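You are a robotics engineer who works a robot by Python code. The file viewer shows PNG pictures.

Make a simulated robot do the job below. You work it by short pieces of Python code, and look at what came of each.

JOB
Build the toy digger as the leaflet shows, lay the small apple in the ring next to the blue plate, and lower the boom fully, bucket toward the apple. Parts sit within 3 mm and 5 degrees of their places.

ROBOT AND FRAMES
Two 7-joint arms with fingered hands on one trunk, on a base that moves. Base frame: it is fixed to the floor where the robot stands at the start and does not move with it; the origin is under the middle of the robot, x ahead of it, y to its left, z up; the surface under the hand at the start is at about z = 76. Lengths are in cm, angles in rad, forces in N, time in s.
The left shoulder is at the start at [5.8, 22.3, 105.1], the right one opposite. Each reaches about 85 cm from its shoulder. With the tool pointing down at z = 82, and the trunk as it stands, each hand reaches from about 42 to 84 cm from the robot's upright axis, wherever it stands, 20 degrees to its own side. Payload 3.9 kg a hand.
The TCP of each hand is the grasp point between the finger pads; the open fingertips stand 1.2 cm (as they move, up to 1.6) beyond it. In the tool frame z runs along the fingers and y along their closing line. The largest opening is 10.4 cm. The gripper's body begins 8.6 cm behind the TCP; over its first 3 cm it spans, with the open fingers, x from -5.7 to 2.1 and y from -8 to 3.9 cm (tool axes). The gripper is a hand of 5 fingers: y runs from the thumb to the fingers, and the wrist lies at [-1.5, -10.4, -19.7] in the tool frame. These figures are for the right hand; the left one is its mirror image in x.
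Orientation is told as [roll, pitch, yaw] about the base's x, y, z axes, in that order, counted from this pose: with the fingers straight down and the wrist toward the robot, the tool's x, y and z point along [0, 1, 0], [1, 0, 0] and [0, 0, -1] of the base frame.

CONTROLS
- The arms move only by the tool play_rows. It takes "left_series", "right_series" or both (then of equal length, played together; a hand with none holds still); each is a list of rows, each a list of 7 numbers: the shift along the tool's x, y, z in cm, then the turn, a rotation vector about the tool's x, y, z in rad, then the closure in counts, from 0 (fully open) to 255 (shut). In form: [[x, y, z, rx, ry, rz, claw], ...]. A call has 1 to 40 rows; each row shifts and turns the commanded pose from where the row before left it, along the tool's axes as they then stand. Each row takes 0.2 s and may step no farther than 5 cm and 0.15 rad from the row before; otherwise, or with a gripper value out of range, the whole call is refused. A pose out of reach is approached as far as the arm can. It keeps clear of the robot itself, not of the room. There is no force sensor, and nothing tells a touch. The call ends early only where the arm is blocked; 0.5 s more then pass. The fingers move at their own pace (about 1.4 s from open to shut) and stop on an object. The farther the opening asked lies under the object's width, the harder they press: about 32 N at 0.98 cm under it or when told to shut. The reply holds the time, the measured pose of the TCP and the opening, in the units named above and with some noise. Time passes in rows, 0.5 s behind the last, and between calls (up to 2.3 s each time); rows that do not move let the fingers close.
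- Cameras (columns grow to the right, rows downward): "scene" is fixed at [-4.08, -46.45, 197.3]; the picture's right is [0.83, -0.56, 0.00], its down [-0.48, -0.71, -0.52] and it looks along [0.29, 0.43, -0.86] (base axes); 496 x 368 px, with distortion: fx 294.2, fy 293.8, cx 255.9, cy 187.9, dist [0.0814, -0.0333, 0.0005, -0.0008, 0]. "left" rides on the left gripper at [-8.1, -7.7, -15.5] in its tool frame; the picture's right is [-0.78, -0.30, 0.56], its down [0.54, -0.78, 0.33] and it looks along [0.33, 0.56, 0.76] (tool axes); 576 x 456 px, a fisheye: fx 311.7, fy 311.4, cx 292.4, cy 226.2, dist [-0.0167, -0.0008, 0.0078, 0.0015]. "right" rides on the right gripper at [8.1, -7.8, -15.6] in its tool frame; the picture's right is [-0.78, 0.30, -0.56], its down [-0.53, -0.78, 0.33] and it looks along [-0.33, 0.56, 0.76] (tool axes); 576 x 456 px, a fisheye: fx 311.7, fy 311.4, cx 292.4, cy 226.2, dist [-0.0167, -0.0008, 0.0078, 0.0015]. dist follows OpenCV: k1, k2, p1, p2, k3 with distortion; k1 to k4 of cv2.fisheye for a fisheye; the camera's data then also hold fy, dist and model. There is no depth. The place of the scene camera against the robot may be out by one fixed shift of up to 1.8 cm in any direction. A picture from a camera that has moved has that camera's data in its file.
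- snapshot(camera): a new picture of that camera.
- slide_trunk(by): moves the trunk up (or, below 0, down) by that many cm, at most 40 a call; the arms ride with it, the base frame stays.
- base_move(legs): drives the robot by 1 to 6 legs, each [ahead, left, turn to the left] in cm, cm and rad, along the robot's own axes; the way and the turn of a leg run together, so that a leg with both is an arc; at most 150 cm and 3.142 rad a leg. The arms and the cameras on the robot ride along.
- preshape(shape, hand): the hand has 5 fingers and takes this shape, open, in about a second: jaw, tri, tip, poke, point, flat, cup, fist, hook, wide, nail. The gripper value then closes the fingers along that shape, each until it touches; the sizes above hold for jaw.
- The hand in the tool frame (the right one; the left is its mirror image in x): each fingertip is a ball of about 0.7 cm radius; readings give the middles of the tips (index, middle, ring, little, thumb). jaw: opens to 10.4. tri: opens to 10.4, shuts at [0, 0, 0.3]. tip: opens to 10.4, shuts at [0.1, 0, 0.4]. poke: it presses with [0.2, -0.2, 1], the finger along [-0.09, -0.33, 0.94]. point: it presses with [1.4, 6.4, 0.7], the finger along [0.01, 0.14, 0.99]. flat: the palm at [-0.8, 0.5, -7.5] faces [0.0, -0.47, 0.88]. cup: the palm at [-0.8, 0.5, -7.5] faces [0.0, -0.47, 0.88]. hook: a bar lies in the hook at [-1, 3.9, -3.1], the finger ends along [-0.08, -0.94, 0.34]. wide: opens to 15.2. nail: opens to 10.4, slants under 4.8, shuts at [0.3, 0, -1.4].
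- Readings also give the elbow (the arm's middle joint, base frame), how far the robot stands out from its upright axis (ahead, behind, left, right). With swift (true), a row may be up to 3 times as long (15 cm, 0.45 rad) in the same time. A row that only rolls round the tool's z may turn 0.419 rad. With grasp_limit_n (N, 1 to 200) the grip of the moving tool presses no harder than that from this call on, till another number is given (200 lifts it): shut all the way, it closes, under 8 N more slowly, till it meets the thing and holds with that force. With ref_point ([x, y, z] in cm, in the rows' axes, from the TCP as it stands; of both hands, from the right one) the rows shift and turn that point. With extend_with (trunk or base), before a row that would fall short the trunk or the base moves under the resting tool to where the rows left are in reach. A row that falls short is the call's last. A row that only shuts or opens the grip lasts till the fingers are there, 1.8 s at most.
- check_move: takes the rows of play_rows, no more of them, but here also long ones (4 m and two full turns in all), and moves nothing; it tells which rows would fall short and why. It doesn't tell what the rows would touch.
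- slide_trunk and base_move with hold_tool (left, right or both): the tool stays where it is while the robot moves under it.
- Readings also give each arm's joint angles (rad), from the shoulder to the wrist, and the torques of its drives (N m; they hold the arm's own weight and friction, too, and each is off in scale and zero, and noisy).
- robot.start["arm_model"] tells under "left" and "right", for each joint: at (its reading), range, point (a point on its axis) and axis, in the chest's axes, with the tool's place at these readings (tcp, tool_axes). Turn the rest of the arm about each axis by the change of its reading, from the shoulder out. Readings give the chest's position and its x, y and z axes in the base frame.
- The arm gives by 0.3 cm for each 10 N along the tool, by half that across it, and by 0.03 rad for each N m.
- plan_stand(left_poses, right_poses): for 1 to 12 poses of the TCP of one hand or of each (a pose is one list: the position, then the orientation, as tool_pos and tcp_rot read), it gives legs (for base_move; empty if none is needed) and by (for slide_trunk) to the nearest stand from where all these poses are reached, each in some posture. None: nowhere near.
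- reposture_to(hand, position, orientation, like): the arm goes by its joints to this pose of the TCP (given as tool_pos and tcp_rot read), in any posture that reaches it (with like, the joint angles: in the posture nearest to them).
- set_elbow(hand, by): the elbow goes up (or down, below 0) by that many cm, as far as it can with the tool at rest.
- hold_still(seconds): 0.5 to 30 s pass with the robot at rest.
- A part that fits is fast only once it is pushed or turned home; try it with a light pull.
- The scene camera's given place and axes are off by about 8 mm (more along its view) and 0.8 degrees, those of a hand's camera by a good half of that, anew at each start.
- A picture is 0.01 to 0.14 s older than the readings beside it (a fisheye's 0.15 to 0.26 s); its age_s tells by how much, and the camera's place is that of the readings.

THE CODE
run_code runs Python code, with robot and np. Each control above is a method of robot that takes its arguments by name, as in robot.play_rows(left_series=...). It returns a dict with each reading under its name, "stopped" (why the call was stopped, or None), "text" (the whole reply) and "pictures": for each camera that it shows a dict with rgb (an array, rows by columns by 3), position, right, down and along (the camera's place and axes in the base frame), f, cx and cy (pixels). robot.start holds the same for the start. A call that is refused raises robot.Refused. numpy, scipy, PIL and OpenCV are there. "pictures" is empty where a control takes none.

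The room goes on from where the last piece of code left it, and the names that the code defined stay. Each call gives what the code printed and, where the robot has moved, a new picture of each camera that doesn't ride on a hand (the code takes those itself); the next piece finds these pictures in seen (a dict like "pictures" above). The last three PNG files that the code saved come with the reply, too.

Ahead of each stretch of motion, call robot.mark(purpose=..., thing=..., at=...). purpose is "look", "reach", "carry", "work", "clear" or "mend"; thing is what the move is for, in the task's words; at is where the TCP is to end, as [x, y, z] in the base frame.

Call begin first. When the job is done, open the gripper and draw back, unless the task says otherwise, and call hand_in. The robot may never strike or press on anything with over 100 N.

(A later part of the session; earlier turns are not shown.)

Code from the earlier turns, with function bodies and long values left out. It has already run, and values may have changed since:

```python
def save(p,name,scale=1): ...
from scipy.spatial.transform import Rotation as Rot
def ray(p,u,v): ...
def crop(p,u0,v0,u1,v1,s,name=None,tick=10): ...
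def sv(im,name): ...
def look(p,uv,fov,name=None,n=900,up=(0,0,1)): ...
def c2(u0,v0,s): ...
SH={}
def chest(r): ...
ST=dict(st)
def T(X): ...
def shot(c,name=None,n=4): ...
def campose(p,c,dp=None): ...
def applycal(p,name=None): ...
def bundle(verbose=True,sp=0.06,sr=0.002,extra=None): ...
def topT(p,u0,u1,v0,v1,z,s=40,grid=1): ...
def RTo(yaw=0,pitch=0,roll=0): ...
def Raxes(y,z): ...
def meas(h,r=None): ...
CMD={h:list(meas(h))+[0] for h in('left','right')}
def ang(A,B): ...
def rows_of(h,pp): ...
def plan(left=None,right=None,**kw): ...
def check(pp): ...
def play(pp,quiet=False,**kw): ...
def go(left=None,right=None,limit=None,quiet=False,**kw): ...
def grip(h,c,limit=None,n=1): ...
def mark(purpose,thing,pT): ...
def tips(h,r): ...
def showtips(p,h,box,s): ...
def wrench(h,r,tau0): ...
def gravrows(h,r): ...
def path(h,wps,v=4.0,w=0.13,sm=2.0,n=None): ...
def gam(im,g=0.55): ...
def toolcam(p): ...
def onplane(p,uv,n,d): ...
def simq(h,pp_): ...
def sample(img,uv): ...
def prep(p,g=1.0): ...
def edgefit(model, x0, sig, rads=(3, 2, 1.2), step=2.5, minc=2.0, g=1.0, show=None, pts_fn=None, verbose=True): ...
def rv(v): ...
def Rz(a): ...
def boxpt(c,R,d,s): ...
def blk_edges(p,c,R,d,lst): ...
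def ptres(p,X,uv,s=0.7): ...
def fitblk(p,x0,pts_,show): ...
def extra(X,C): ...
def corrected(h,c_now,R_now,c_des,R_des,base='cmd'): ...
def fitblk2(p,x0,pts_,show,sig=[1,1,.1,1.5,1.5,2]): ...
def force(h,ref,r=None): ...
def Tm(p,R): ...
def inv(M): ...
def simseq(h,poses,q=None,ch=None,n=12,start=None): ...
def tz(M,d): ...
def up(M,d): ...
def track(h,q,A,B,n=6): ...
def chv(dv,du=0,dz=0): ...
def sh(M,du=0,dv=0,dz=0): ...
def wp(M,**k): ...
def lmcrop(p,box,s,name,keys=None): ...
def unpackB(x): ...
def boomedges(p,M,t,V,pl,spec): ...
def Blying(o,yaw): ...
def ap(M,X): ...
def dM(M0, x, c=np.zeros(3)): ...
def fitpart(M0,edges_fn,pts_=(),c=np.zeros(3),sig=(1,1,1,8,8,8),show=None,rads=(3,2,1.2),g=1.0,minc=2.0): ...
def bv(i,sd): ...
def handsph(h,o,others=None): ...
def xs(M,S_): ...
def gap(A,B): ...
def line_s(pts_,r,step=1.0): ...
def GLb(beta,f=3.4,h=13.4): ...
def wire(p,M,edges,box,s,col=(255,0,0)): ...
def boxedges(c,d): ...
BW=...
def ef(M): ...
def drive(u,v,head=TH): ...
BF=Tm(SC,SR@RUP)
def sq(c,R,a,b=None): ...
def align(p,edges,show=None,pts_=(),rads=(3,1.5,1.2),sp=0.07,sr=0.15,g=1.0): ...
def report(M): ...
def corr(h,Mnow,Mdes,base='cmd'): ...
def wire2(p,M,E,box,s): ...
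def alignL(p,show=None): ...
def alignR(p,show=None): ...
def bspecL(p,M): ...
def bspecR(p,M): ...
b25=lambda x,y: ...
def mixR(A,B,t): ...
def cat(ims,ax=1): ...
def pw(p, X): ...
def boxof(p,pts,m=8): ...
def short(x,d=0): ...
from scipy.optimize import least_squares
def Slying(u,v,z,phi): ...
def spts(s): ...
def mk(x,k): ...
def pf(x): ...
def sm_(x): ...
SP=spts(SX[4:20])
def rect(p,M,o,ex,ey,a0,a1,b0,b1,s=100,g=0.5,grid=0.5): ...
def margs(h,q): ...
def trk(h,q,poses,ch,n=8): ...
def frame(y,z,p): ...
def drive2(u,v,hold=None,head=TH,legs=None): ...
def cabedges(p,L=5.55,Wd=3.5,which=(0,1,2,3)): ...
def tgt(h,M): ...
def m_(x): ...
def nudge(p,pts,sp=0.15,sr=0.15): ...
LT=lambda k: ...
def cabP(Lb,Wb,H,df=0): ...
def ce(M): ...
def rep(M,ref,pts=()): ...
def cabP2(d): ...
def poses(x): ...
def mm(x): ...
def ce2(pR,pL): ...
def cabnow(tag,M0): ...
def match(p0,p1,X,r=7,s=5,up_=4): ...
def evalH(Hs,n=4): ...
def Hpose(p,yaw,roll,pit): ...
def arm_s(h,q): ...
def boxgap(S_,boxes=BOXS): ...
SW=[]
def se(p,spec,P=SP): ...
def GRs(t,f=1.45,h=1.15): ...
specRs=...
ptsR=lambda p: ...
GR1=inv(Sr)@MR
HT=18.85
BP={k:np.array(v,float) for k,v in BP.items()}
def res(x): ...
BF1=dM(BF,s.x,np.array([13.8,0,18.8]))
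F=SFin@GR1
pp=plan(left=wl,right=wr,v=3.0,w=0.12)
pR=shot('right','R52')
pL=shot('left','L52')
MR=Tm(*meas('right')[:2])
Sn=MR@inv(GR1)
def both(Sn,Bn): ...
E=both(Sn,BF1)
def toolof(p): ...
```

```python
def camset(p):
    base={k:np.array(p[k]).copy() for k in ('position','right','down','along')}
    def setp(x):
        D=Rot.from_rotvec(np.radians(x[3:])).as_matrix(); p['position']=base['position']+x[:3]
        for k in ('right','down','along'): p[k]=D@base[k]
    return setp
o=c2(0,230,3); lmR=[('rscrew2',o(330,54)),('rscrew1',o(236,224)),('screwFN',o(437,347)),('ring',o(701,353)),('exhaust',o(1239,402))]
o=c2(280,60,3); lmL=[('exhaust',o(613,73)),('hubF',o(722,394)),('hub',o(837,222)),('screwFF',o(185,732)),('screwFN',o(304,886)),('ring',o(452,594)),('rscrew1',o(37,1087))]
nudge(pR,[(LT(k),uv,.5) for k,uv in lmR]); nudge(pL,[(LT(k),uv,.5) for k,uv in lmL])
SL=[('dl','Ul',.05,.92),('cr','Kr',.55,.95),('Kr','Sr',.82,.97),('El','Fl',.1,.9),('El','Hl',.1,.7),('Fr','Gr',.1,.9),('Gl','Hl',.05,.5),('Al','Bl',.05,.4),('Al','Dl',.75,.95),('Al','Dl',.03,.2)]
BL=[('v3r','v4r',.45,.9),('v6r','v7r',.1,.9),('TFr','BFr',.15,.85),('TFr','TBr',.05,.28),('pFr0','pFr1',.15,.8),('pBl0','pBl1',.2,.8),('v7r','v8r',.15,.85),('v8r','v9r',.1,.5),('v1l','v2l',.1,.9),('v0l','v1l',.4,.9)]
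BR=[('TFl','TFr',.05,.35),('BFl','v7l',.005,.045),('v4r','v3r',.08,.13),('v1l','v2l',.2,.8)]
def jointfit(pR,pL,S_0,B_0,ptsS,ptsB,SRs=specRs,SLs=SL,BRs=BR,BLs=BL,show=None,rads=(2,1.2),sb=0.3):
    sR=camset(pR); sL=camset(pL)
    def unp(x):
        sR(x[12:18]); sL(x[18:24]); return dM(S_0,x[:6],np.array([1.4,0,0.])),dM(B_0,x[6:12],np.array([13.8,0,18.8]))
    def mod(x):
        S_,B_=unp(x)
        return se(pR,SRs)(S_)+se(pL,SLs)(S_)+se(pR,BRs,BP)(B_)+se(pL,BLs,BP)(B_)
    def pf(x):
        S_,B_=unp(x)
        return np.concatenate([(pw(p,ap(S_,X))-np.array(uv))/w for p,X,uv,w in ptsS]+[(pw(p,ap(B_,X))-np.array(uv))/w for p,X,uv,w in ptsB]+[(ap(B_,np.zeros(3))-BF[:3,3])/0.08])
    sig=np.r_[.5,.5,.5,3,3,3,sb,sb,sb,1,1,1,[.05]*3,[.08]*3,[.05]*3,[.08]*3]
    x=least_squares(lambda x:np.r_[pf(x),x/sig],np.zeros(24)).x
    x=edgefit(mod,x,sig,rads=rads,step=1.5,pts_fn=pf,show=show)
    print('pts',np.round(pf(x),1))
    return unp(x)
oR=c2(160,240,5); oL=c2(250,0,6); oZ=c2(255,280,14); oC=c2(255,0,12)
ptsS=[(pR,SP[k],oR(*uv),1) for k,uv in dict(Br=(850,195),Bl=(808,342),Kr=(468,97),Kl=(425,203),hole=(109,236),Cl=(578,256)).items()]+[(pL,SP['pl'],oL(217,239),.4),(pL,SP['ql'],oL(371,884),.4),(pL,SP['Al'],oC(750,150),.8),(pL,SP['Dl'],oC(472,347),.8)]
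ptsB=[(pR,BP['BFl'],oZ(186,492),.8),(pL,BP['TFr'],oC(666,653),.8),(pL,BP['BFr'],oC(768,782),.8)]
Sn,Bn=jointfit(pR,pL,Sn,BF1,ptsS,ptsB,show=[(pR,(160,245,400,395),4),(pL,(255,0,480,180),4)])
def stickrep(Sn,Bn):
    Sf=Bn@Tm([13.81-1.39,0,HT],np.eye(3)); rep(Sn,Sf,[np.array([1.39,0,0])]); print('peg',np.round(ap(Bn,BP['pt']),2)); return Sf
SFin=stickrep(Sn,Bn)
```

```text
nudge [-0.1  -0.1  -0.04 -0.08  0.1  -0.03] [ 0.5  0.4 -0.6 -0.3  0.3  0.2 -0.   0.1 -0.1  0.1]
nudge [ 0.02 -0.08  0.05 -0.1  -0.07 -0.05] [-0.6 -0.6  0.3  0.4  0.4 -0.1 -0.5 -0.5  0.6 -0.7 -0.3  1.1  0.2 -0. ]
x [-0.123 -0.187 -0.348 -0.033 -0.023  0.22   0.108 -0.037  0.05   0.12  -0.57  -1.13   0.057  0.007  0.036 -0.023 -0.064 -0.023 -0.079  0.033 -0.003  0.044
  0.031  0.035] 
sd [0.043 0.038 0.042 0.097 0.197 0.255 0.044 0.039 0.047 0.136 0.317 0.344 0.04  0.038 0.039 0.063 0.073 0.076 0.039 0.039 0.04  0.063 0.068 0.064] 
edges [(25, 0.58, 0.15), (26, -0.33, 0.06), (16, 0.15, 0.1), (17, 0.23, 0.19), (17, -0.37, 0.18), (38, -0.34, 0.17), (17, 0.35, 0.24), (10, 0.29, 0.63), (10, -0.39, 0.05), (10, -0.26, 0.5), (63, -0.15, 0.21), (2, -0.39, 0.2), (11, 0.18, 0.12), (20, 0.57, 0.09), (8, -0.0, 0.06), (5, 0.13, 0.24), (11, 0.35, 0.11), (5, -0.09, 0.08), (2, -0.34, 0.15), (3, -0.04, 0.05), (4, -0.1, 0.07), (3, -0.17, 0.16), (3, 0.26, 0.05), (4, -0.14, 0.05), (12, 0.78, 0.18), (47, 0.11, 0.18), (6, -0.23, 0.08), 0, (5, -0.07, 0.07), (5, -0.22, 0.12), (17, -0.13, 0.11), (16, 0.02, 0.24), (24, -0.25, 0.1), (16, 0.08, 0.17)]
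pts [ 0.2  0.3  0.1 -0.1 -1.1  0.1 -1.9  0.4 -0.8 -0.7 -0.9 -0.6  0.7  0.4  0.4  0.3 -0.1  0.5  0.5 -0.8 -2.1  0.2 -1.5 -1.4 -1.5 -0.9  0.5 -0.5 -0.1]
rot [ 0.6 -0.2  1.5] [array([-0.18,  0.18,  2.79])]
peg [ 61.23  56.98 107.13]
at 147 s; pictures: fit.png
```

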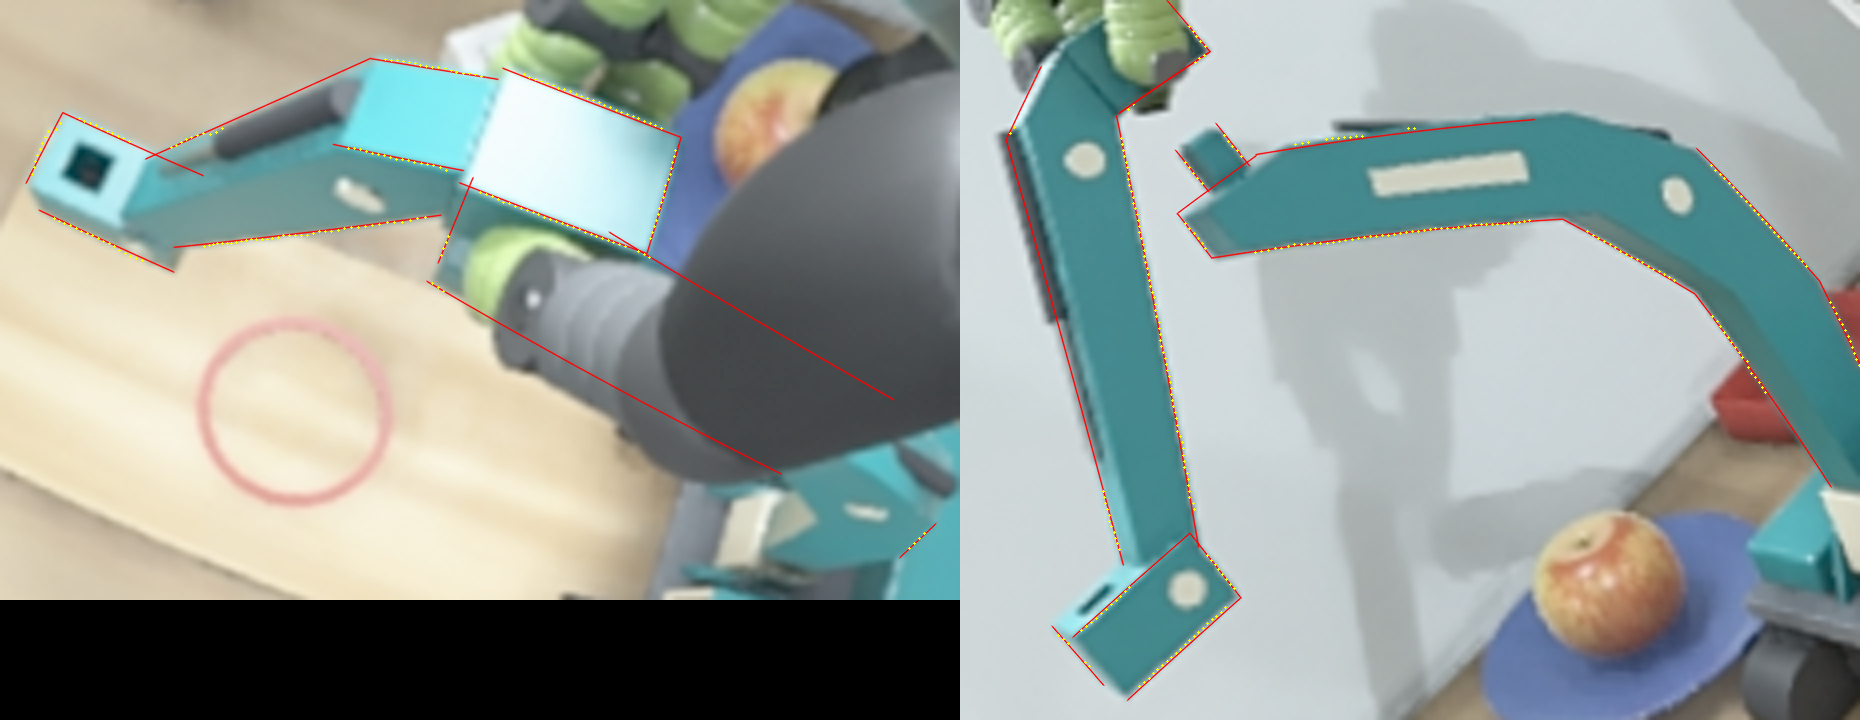

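```python
ref=dict(pR['st'])
Rc=Tm(*CMD['right'][:2])
Sdes=SFin.copy(); Sdes[:3,:3]=mixR(Sn,SFin,0.5); Sdes[:3,3]+=ap(SFin,np.array([1.39,0,0]))-ap(Sdes,np.array([1.39,0,0]))
Gt=Sdes@inv(Sn)@Rc; GS=inv(Sn)@Rc
r=go(right=[wp(up(Gt,1.65),v=0.45)])
def fresh(tag,pRo,pLo):
    a=shot('right','R'+tag); b=shot('left','L'+tag)
    nudge(a,[(LT(k),match(pRo,a,LT(k),r=6 if k!='ring' else 26,s=4),.5) for k,_ in lmR])
    for k in ('position','right','down','along'): b[k]=np.array(pLo[k]).copy()
    return a,b
pR2,pL2=fresh('53',pR,pL)
Sg=up(Sdes,1.65)
ptsS=[(pL2,SP['pl'],match(pL,pL2,ap(Sn,SP['pl']),r=7,s=16),.4),(pL2,SP['ql'],match(pL,pL2,ap(Sn,SP['ql']),r=7,s=16),.4)]+[(pR2,SP[k],oR(*uv),1.5) for k,uv in dict(Br=(850,195),Bl=(808,342),Kr=(468,97),hole=(109,236)).items()]
print([np.round(pw(pL2,ap(Sg,x[1]))-x[2],1) for x in ptsS[:2]])
ptsB=[(pL2,BP['TFr'],oC(666,653),.8),(pL2,BP['BFr'],oC(768,782),.8)]
Sn2,Bn2=jointfit(pR2,pL2,Sg,Bn,ptsS,ptsB,show=[(pR2,(245,255,345,335),7),(pL2,(265,0,355,80),7)],sb=0.05)
stickrep(Sn2,Bn2)
```

```text
t 148.4 stopped None base [-6.04, 57.25, 0.123] chest [-3.92, 57.98, 105.34]
right T [ 61.3   57.   108.63] rpyT [23.1  1.3  0.4] open 1.67 q [1.866, 0.344, -1.028, 1.403, -1.932, 1.532, -2.018] elbT [ 38.  26. 109.]
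  err [-0.04  0.18 -0.03] [0.21 0.48 0.48] tq [16.92, -0.45, 5.91, 0.66, -0.38, -0.6, -0.07]
nudge [ 0.18 -0.07 -0.07 -0.07 -0.15  0.05] [-0.5  0.2  0.3 -0.2  0.6  0.4  0.3 -0.6 -0.2 -0.2]
[array([-0. ,  1.1]), array([1.2, 0.5])]
x [ 0.058  0.007  0.052  0.689 -0.22   1.582  0.008 -0.001 -0.013 -0.184  0.185  0.419 -0.038  0.034  0.01   0.087  0.021 -0.03  -0.007  0.015  0.007 -0.019
  0.032  0.032] 
sd [0.036 0.031 0.036 0.099 0.197 0.254 0.034 0.031 0.034 0.135 0.373 0.414 0.035 0.033 0.037 0.063 0.071 0.075 0.036 0.036 0.037 0.063 0.065 0.062] 
edges [(25, 0.56, 0.19), (26, -0.26, 0.05), (16, 0.1, 0.09), (17, 0.15, 0.15), (17, -0.42, 0.26), (38, -0.29, 0.19), (16, 0.46, 0.27), (10, -0.12, 0.23), (10, -0.32, 0.08), (10, -0.2, 0.43), (62, -0.15, 0.19), (2, 0.02, 0.05), (10, 0.13, 0.19), (19, 0.47, 0.1), (7, -0.06, 0.06), (10, -0.11, 0.17), (6, 0.29, 0.14), (5, 0.01, 0.04), (2, -0.86, 0.3), (2, 0.09, 0.1), (4, -0.04, 0.13), (3, -0.04, 0.22), 0, (5, -0.11, 0.02), (4, 0.73, 0.23), (47, -0.21, 0.18), (6, -0.25, 0.1), (3, 1.02, 0.09), (5, -0.04, 0.04), (5, -0.28, 0.11), (17, -0.15, 0.07), (16, 0.15, 0.38), (24, -0.17, 0.07), (16, 0.04, 0.19)]
pts [-0.7  0.2  0.6  0.  -0.  -0.2  0.4 -0.2 -1.3  0.5 -1.7 -0.1 -1.2 -1.4 -1.  -1.   1.  -1.3  0.3]
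rot [-0.1 -1.   1.9] [array([0.05, 0.01, 1.72])]
peg [ 61.24  56.98 107.11]
at 148 s; pictures: scene, fit.png
```

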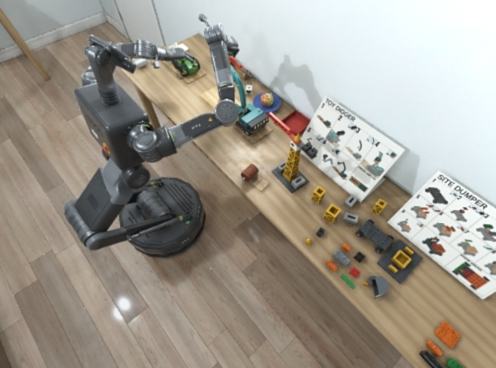

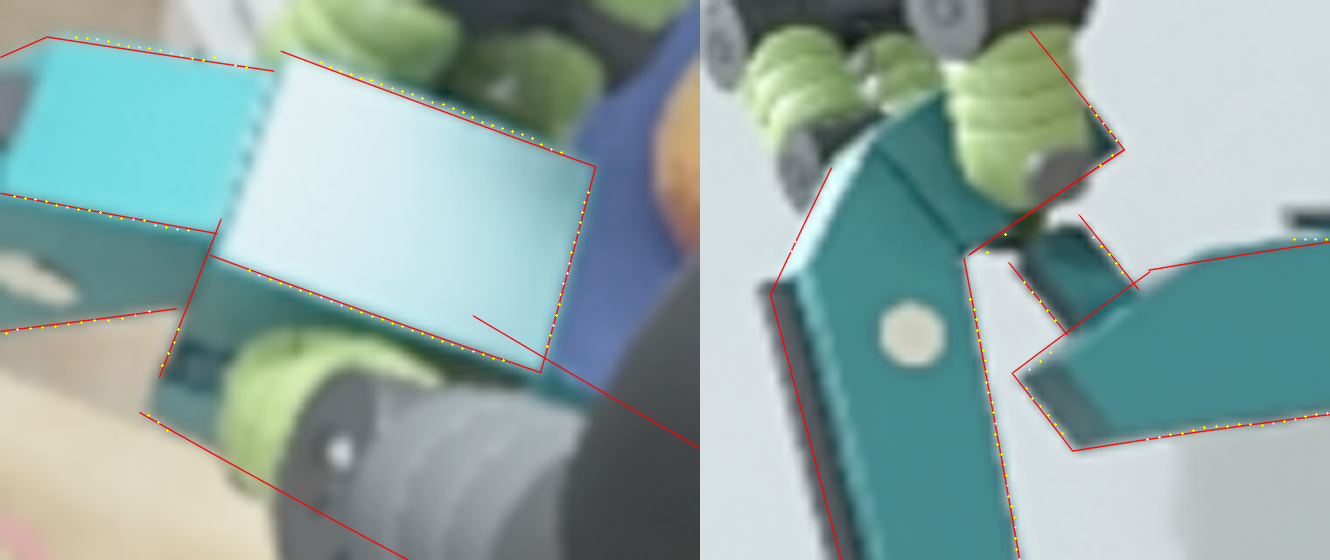

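```python
pv=ap(Bn2,BP['pt'])
def turnz(M,p,a): return Tm(p,np.eye(3))@Tm([0,0,0],Rz(a))@Tm(-p,np.eye(3))@M
Gt2=sh(turnz(Gt,pv,-1.0),-0.03,-0.01)
hv=Bn2[:3,2]
def upb(M,d): return sh(M,*(hv*d))
r=go(right=[wp(sh(up(Gt2,1.65),*(-hv*0.1)),v=0.3),wp(sh(up(Gt2,1.65),*(-hv*0.85)),v=0.3)])
force('right',ref)
def lview(tag):
    b=shot('left','L'+tag)
    for k in ('position','right','down','along'): b[k]=np.array(pL2[k]).copy()
    d=[match(pL2,b,ap(Bn2,np.array(x)),r=8,s=8)-pw(pL2,ap(Bn2,np.array(x))) for x in [(11.0,.87,17.0),(15,0,17.5)]]
    e=[match(pL2,b,ap(Sn2,SP[k]),r=7,s=22)-pw(pL2,ap(Sn2,SP[k])) for k in ('pl','ql')]
    print('boom px',np.round(d,1),'stick px',np.round(e,1),'per cm down',np.round([pw(pL2,ap(upb(Sn2,-1),SP[k]))-pw(pL2,ap(Sn2,SP[k])) for k in ('pl','ql')],1))
    crop(b,265,0,355,80,10,'a.png'); return b
b=lview('54')
```

```text
t 149.9 stopped None base [-6.04, 57.25, 0.123] chest [-3.92, 58.03, 105.03]
right T [ 61.35  56.95 107.74] rpyT [23.1  1.6 -0.6] open 1.67 q [1.855, 0.344, -1.025, 1.422, -1.953, 1.543, -1.993] elbT [ 38.  26. 109.]
  err [ 0.04  0.13 -0.07] [0.16 0.77 0.5 ] tq [16.69, -0.04, 5.55, 0.22, -0.43, -0.57, -0.12]
F(table) [2.6 3.4 1.7] M [-0.67  0.47 -0.05] at(tool) [  2.1  -5.1 -17.2]
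boom px [[0.  0.5]
 [0.2 0.8]] stick px [[5.5 7.5]
 [4.  7.2]] per cm down [[7.  8.4]
 [6.3 7.8]]
at 150 s; pictures: scene, a.png
```

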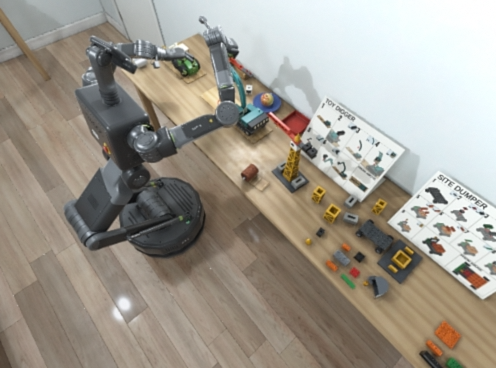

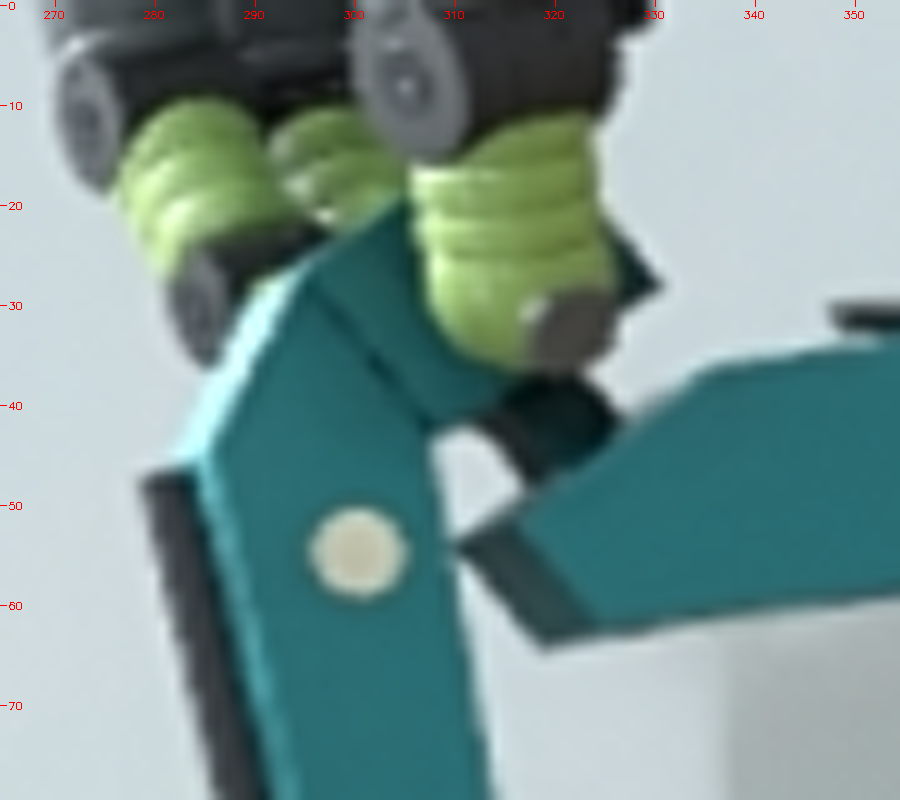

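```python
G0=up(Gt2,1.65)
r=go(right=[wp(sh(G0,*(-hv*2.0)),v=0.3)])
force('right',ref)
b=lview('55')
```

```text
t 151.4 stopped None base [-6.04, 57.25, 0.123] chest [-3.95, 58.05, 105.04]
right T [ 61.3   57.05 106.68] rpyT [23.4  1.1 -1.1] open 1.58 q [1.836, 0.354, -1.031, 1.45, -1.967, 1.529, -1.972] elbT [ 38.  26. 108.]
  err [-0.    0.22  0.02] [ 0.5   0.24 -0.02] tq [14.87, -1.02, 3.81, -0.23, -0.02, 0.37, -0.23]
F(table) [0.3 0.7 2.8] M [ 0.3  -0.66 -0.01] at(tool) [ 7.8 21.4  8. ]
boom px [[0.2 0.5]
 [1.8 0.8]] stick px [[11.2 15.8]
 [10.  13.5]] per cm down [[7.  8.4]
 [6.3 7.8]]
at 151 s; pictures: scene, a.png
```

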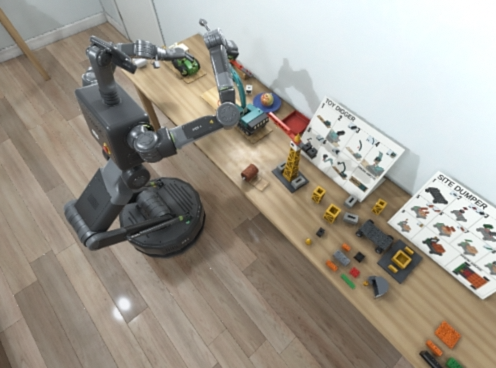

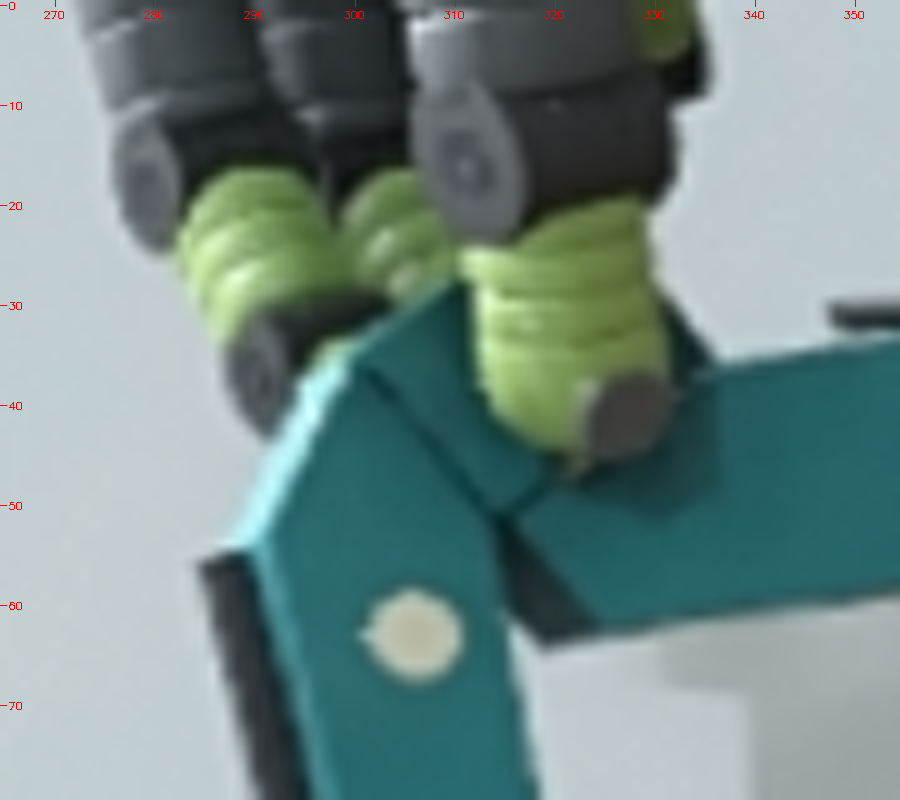

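```python
r=go(right=[wp(sh(G0,*(-hv*2.35)),v=0.3)])
force('right',ref)
b=lview('56')
```

```text
t 152.5 stopped None base [-6.04, 57.25, 0.123] chest [-3.87, 57.94, 105.0]
right T [ 61.31  57.17 106.69] rpyT [23.4  1.  -1. ] open 1.58 q [1.833, 0.356, -1.033, 1.456, -1.972, 1.524, -1.969] elbT [ 38.  26. 108.]
  err [0.01 0.33 0.38] [0.5  0.13 0.1 ] tq [12.87, 1.24, 2.88, 0.16, 0.07, 1.16, -0.44]
F(table) [6.1 7.4 8.9] M [-0.75  0.51 -0.11] at(tool) [-1.3 -3.2 -6. ]
boom px [[-0.5  2.2]
 [ 1.8  2.5]] stick px [[11.2 18.5]
 [11.2 15. ]] per cm down [[7.  8.4]
 [6.3 7.8]]
at 153 s; pictures: scene, a.png
```

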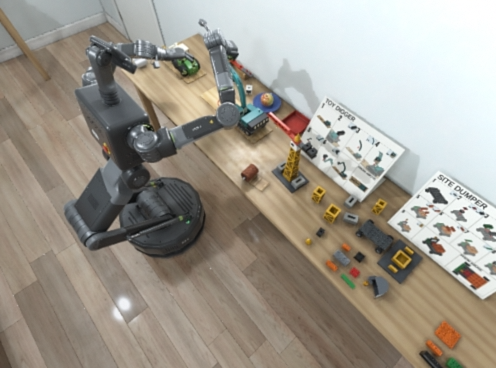

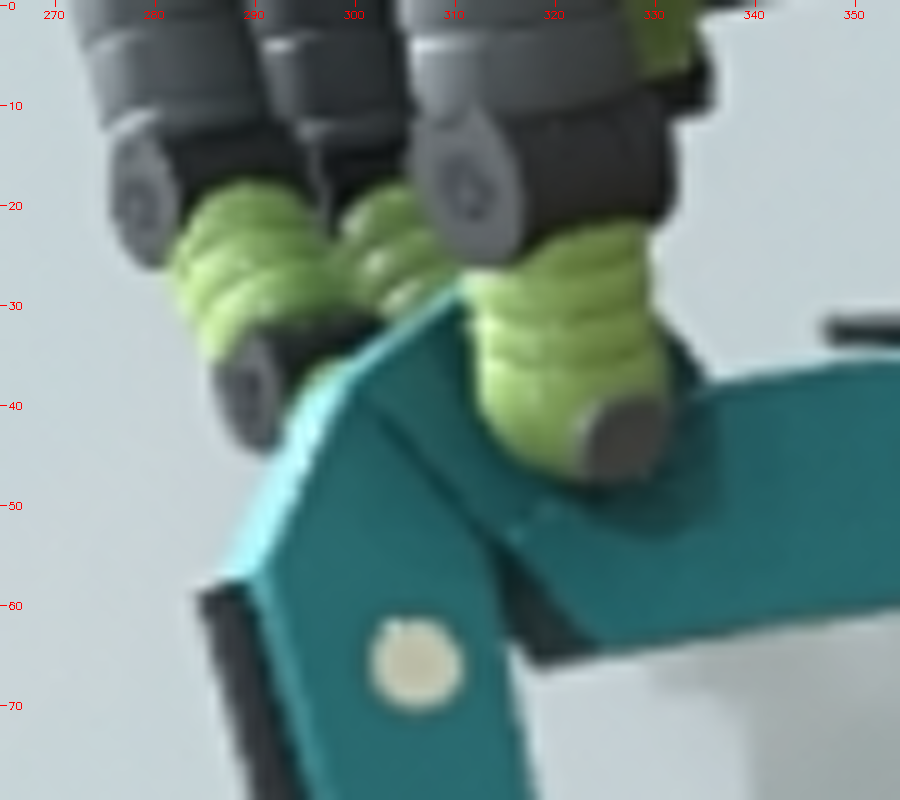

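```python
def triT(*o):
    A=np.zeros((3,3)); b=np.zeros(3)
    for p,uv in o:
        d=np.array(ray(p,*uv),float).reshape(-1)[:3]; d/=np.linalg.norm(d); P=np.eye(3)-np.outer(d,d); A+=P; b+=P@np.array(p['position'])
    X=T(np.linalg.solve(A,b)); return X,[np.round(pw(p,X)-np.array(uv),1) for p,uv in o]
h=lambda x,y:((x+.5)/2-.5,(y+.5)/2-.5)
print(short(ray(SH['R0'],100,100)))
BLc,e=triT((SH['R34'],h(567,250)),(SH['R0'],h(323,323))); print(BLc,e)
BRc,e=triT((SH['R31'],h(250,255)),(SH['R34'],h(676,92))); print(BRc,e)
ex=(BRc-BLc); ex[2]=0; Wl=np.linalg.norm(ex); ex/=Wl
nh=np.array([ex[1],-ex[0],0]); nh*=np.sign(nh[0])
def res(x):
    ey=nh*np.sin(x[0])+np.array([0,0,np.cos(x[0])])
    return np.r_[pw(SH['R0'],BLc+ey*x[1])-h(510,17),pw(SH['R0'],BRc+ey*x[1])-h(873,298)]
s=least_squares(res,[0.4,30]); print(s.x,s.fun,Wl)
ey=nh*np.sin(s.x[0])+np.array([0,0,np.cos(s.x[0])]); Hl=s.x[1]
LF=Tm(BLc,np.c_[ex,ey,np.cross(ex,ey)])
ims=[rect(SH[k],LF,(0,0,0),(1,0,0),(0,1,0),0,Wl*0.78,0,Hl*0.52,s=36,g=0.9,grid=50) for k in ('R34','R37','L50')]
cat(ims,0).save('a.png')
```

```text
arr(3,)[ 0.53  0.4  -0.75]
[68.42713457 11.32124164 76.15007746] [array([0.8, 0.8]), array([ 0.6, -0.8])]
[ 68.88925485 -30.72413058  76.24270811] [array([3.3, 4.6]), array([-1.1, -3.2])]
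[ 0.53123523 29.96109639] [-1.41503567 -0.35668832  0.35412052 -0.63212958] 42.04791172827081
at 153 s; pictures: a.png
```

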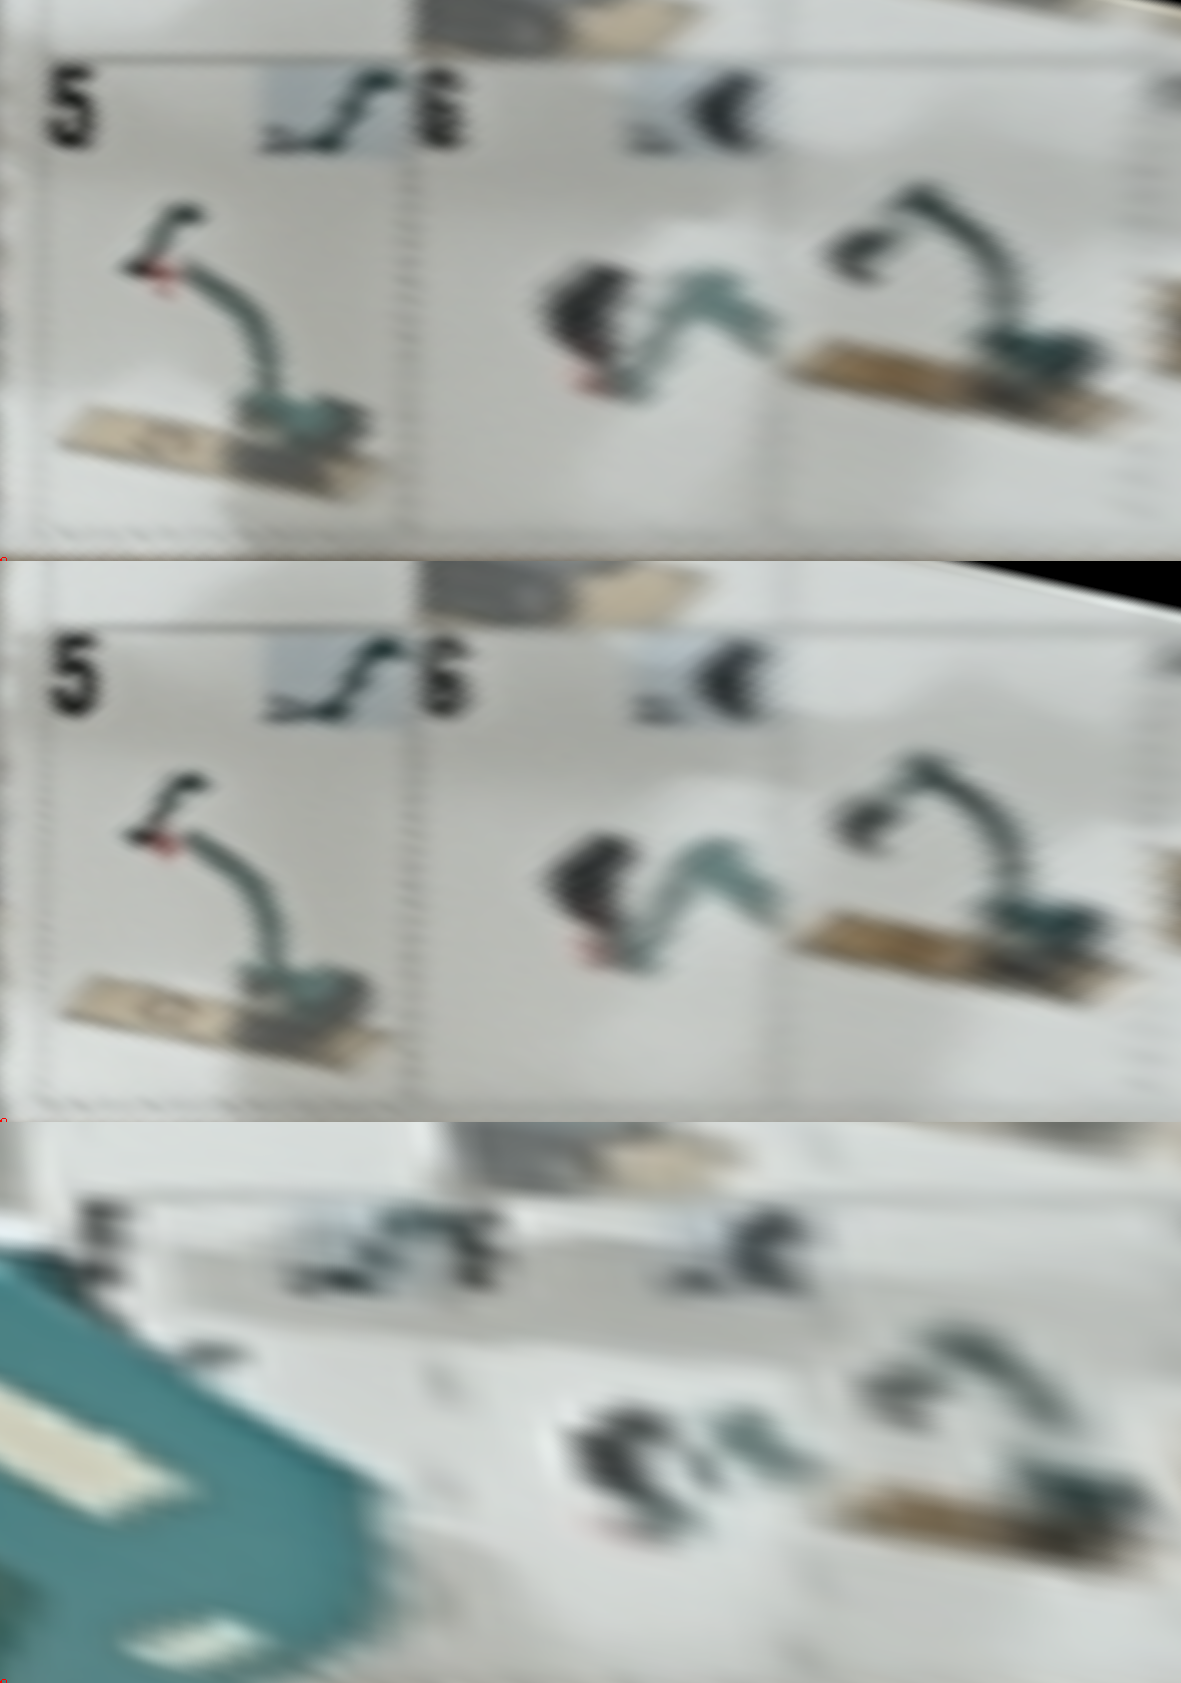

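```python
ims=[rect(SH[k],LF,(0,0,0),(1,0,0),(0,1,0),Wl*0.48,Wl*1.0,0,Hl*0.45,s=50,g=0.8,grid=50) for k in ('R31','R32b')]
cat(ims,0).save('a.png')
ims=[]
for k in ('R0','R31','R32b','R34','L50','R30'):
    p=SH[k]; uv=pw(p,(43.5,-57,78)); d=np.linalg.norm(T(p['position'])-np.array([43.5,-57,78])); print(k,np.round(uv),round(d))
    if 0<uv[0]<576 and 0<uv[1]<456: ims.append(gam(look(p,uv,np.degrees(16/d),n=520),0.6))
ims+= [np.zeros_like(ims[0])]*(6-len(ims))
cat([cat(ims[:3]),cat(ims[3:6])],0).save('b.png')
S=seen['scene'] if 'scene' in seen else None
ps=robot.snapshot(camera='scene')['pictures']['scene']
sv(gam(crop(ps,350,265,405,310,16),0.7),'c.png')
```

```text
R0 [412. 386.] 79
R31 [296.  49.] 67
R32b [300.  24.] 64
R34 [427.  36.] 112
L50 [427.  92.] 145
R30 [494. 463.] 94
at 153 s; pictures: a.png, b.png, c.png
```

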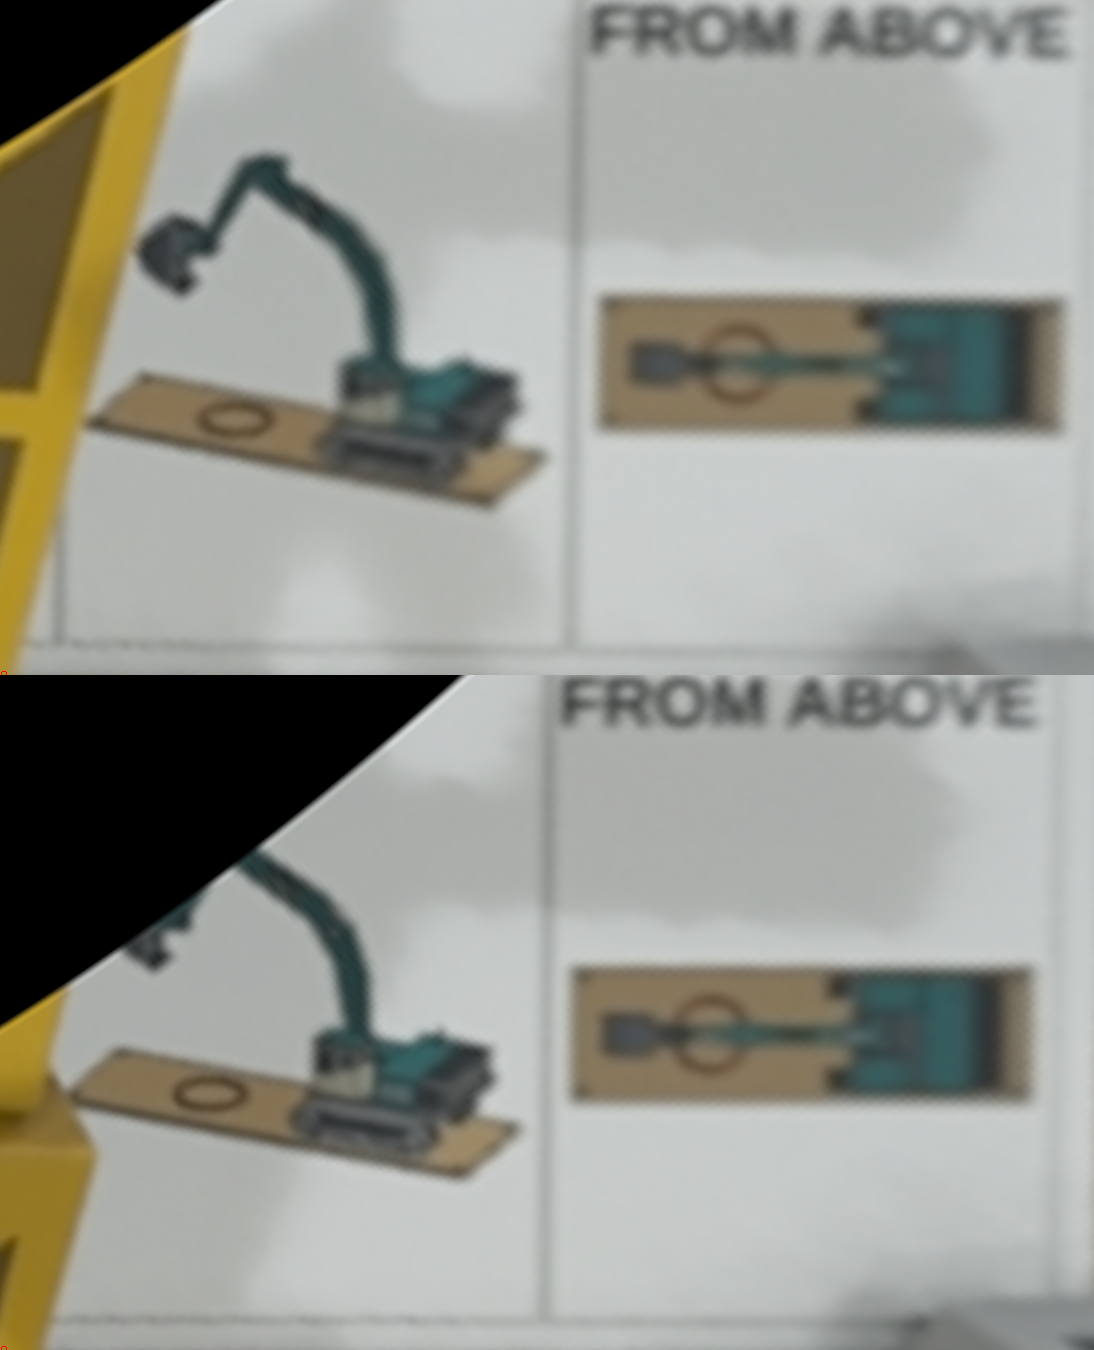

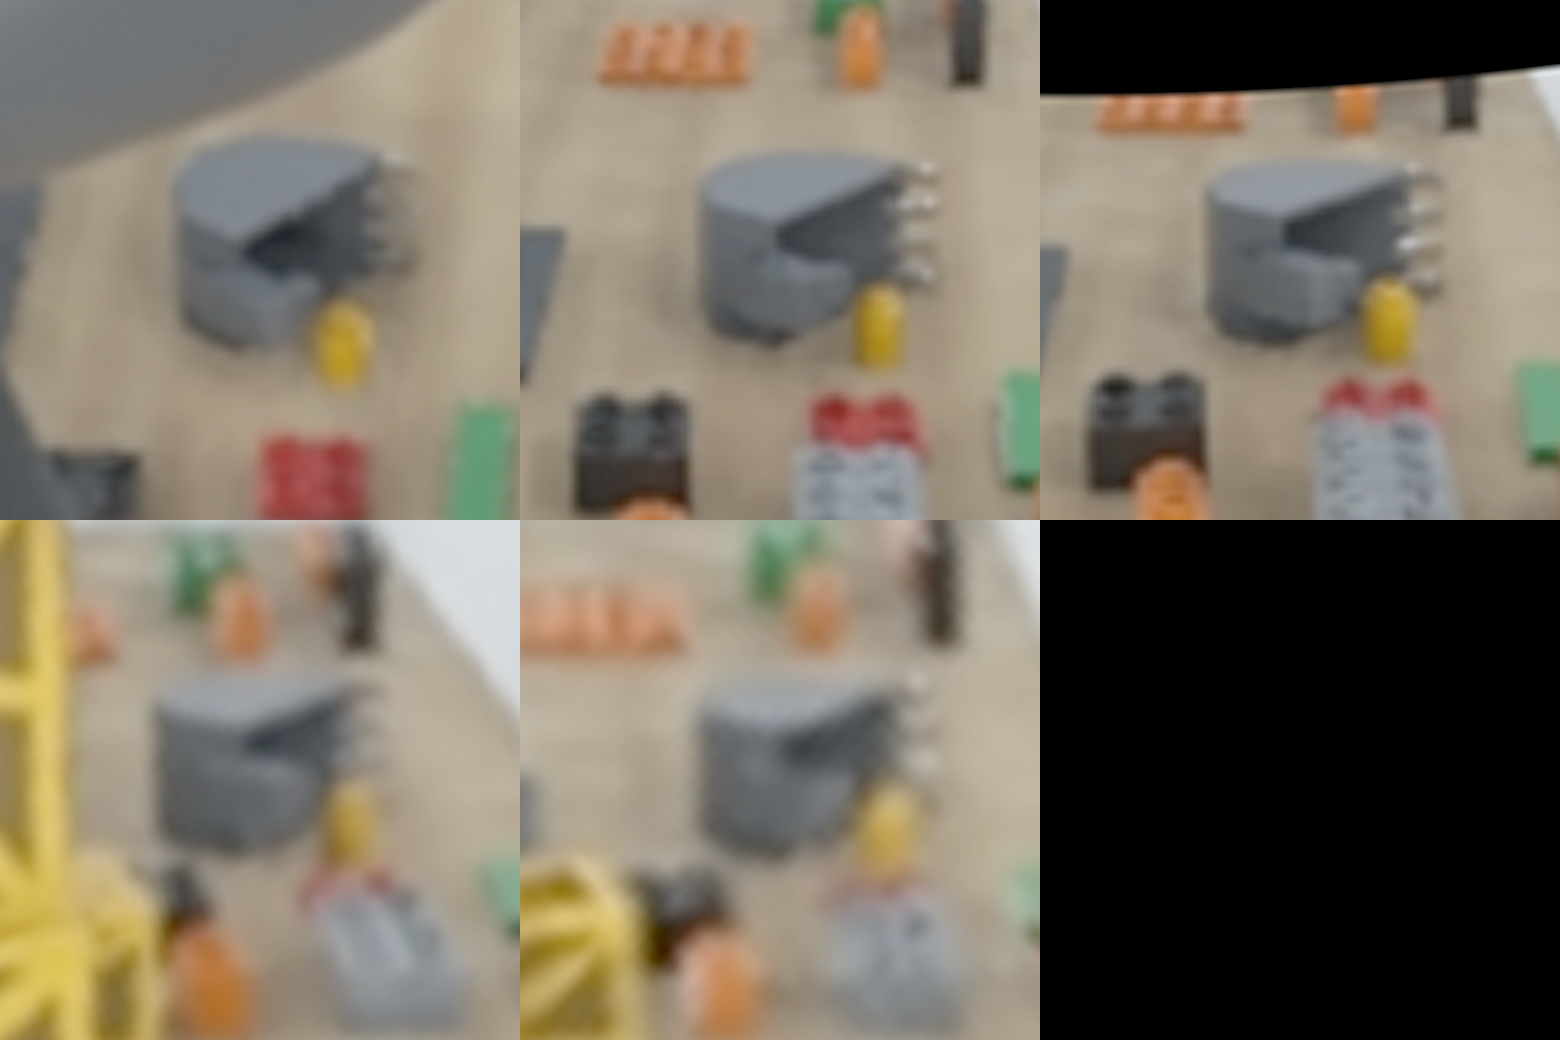

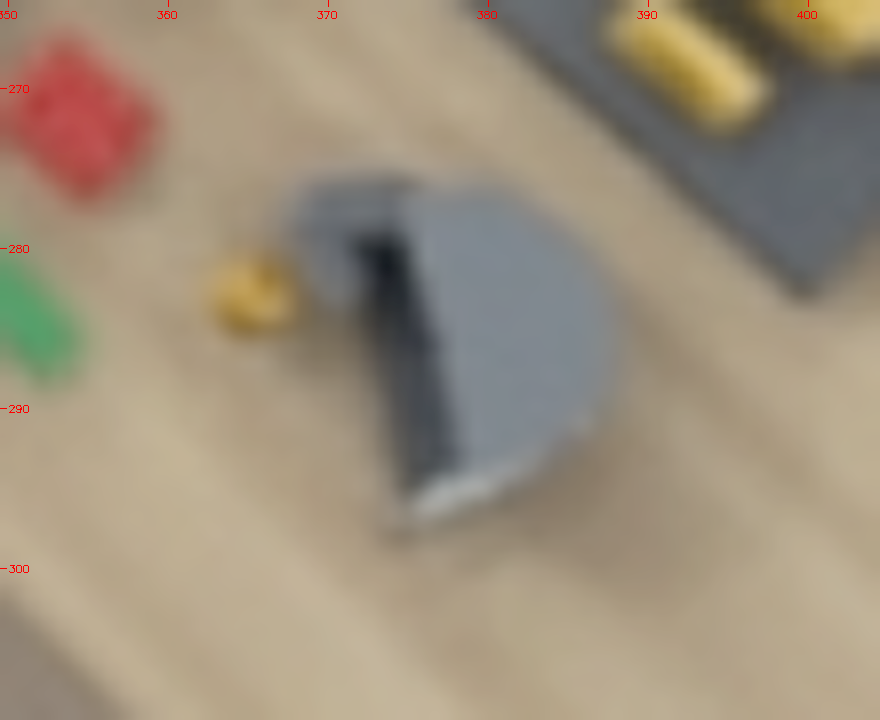

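```python
ims=[topT(SH[k],36,52,-66,-48,80.3,s=30,grid=2) for k in ('R0','R31')]
cat(ims).save('a.png')
qR=np.array(ST['right_joint angles']); qL=np.array(ST['left_joint angles'])
Rc=Tm(*CMD['right'][:2]); Lc=Tm(*CMD['left'][:2]); ch=chest(ST)
def pickpose(p,yaw,t):
    y=np.array([np.cos(np.radians(yaw)),np.sin(np.radians(yaw)),0]); x=np.cross(y,[0,0,-1.])
    return frame(y,np.array([0,0,-1.])*np.cos(np.radians(t))+x*np.sin(np.radians(t)),p)
for vs in (5,-5,-15):
  for yaw in (-120,-135):
    for t in (0,15):
        Rt=pickpose([43,57.6-48,97],-90,15)
        a=trk('right',qR,[Rc,tz(Rc,-4),Tm([48,40,110],mixR(Rc,Rt,0.3)),Rt],ch)
        Pb=pickpose([43.5,-57,79.3],yaw,t); dv=vs-57.6
        b=trk('right',a[0][-1],[sh(Rt,0,dv),up(Pb,6),Pb],chv(dv))
        print(vs,yaw,t,np.round(a[1:],2),np.round(b[0][-1],2),np.round(b[1:],2))
```

```text
5 -120 0 [0.03 0.   1.75] [ 2.06  1.28 -2.15  1.41 -1.95  1.7  -0.92] [0.03 0.   0.81]
5 -120 15 [0.03 0.   1.75] [ 2.1   1.41 -2.18  1.65 -2.16  1.62 -0.67] [0.05 0.   0.58]
5 -135 0 [0.03 0.   1.75] [ 2.05  1.18 -2.2   1.26 -1.79  1.75 -0.75] [0.03 0.   1.  ]
5 -135 15 [0.03 0.   1.75] [ 2.06  1.3  -2.17  1.52 -2.01  1.71 -0.47] [0.03 0.   0.75]
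-5 -120 0 [0.03 0.   1.75] [ 2.11  1.2  -2.21  1.67 -1.84  1.79 -0.62] [0.03 0.   0.64]
-5 -120 15 [0.03 0.   1.75] [ 2.07  1.3  -2.15  1.88 -2.07  1.77 -0.38] [0.03 0.   0.71]
-5 -135 0 [0.03 0.   1.75] [ 2.14  1.12 -2.29  1.54 -1.66  1.8  -0.44] [0.03 0.   0.9 ]
-5 -135 15 [0.03 0.   1.75] [ 2.14  1.18 -2.27  1.75 -1.87  1.79 -0.17] [0.03 0.   0.96]
-15 -120 0 [0.03 0.   1.75] [ 2.11  1.02 -2.23  1.82 -1.67  1.81 -0.32] [0.03 0.   0.87]
-15 -120 15 [0.03 0.   1.75] [ 2.09  1.08 -2.21  2.01 -1.88  1.82 -0.06] [0.03 0.   1.04]
-15 -135 0 [0.03 0.   1.75] [ 2.13  0.97 -2.27  1.7  -1.5   1.81 -0.15] [0.03 0.   1.11]
-15 -135 15 [0.03 0.   1.75] [ 2.12  0.98 -2.27  1.88 -1.68  1.81  0.13] [0.03 0.   1.3 ]
at 153 s; pictures: a.png
```

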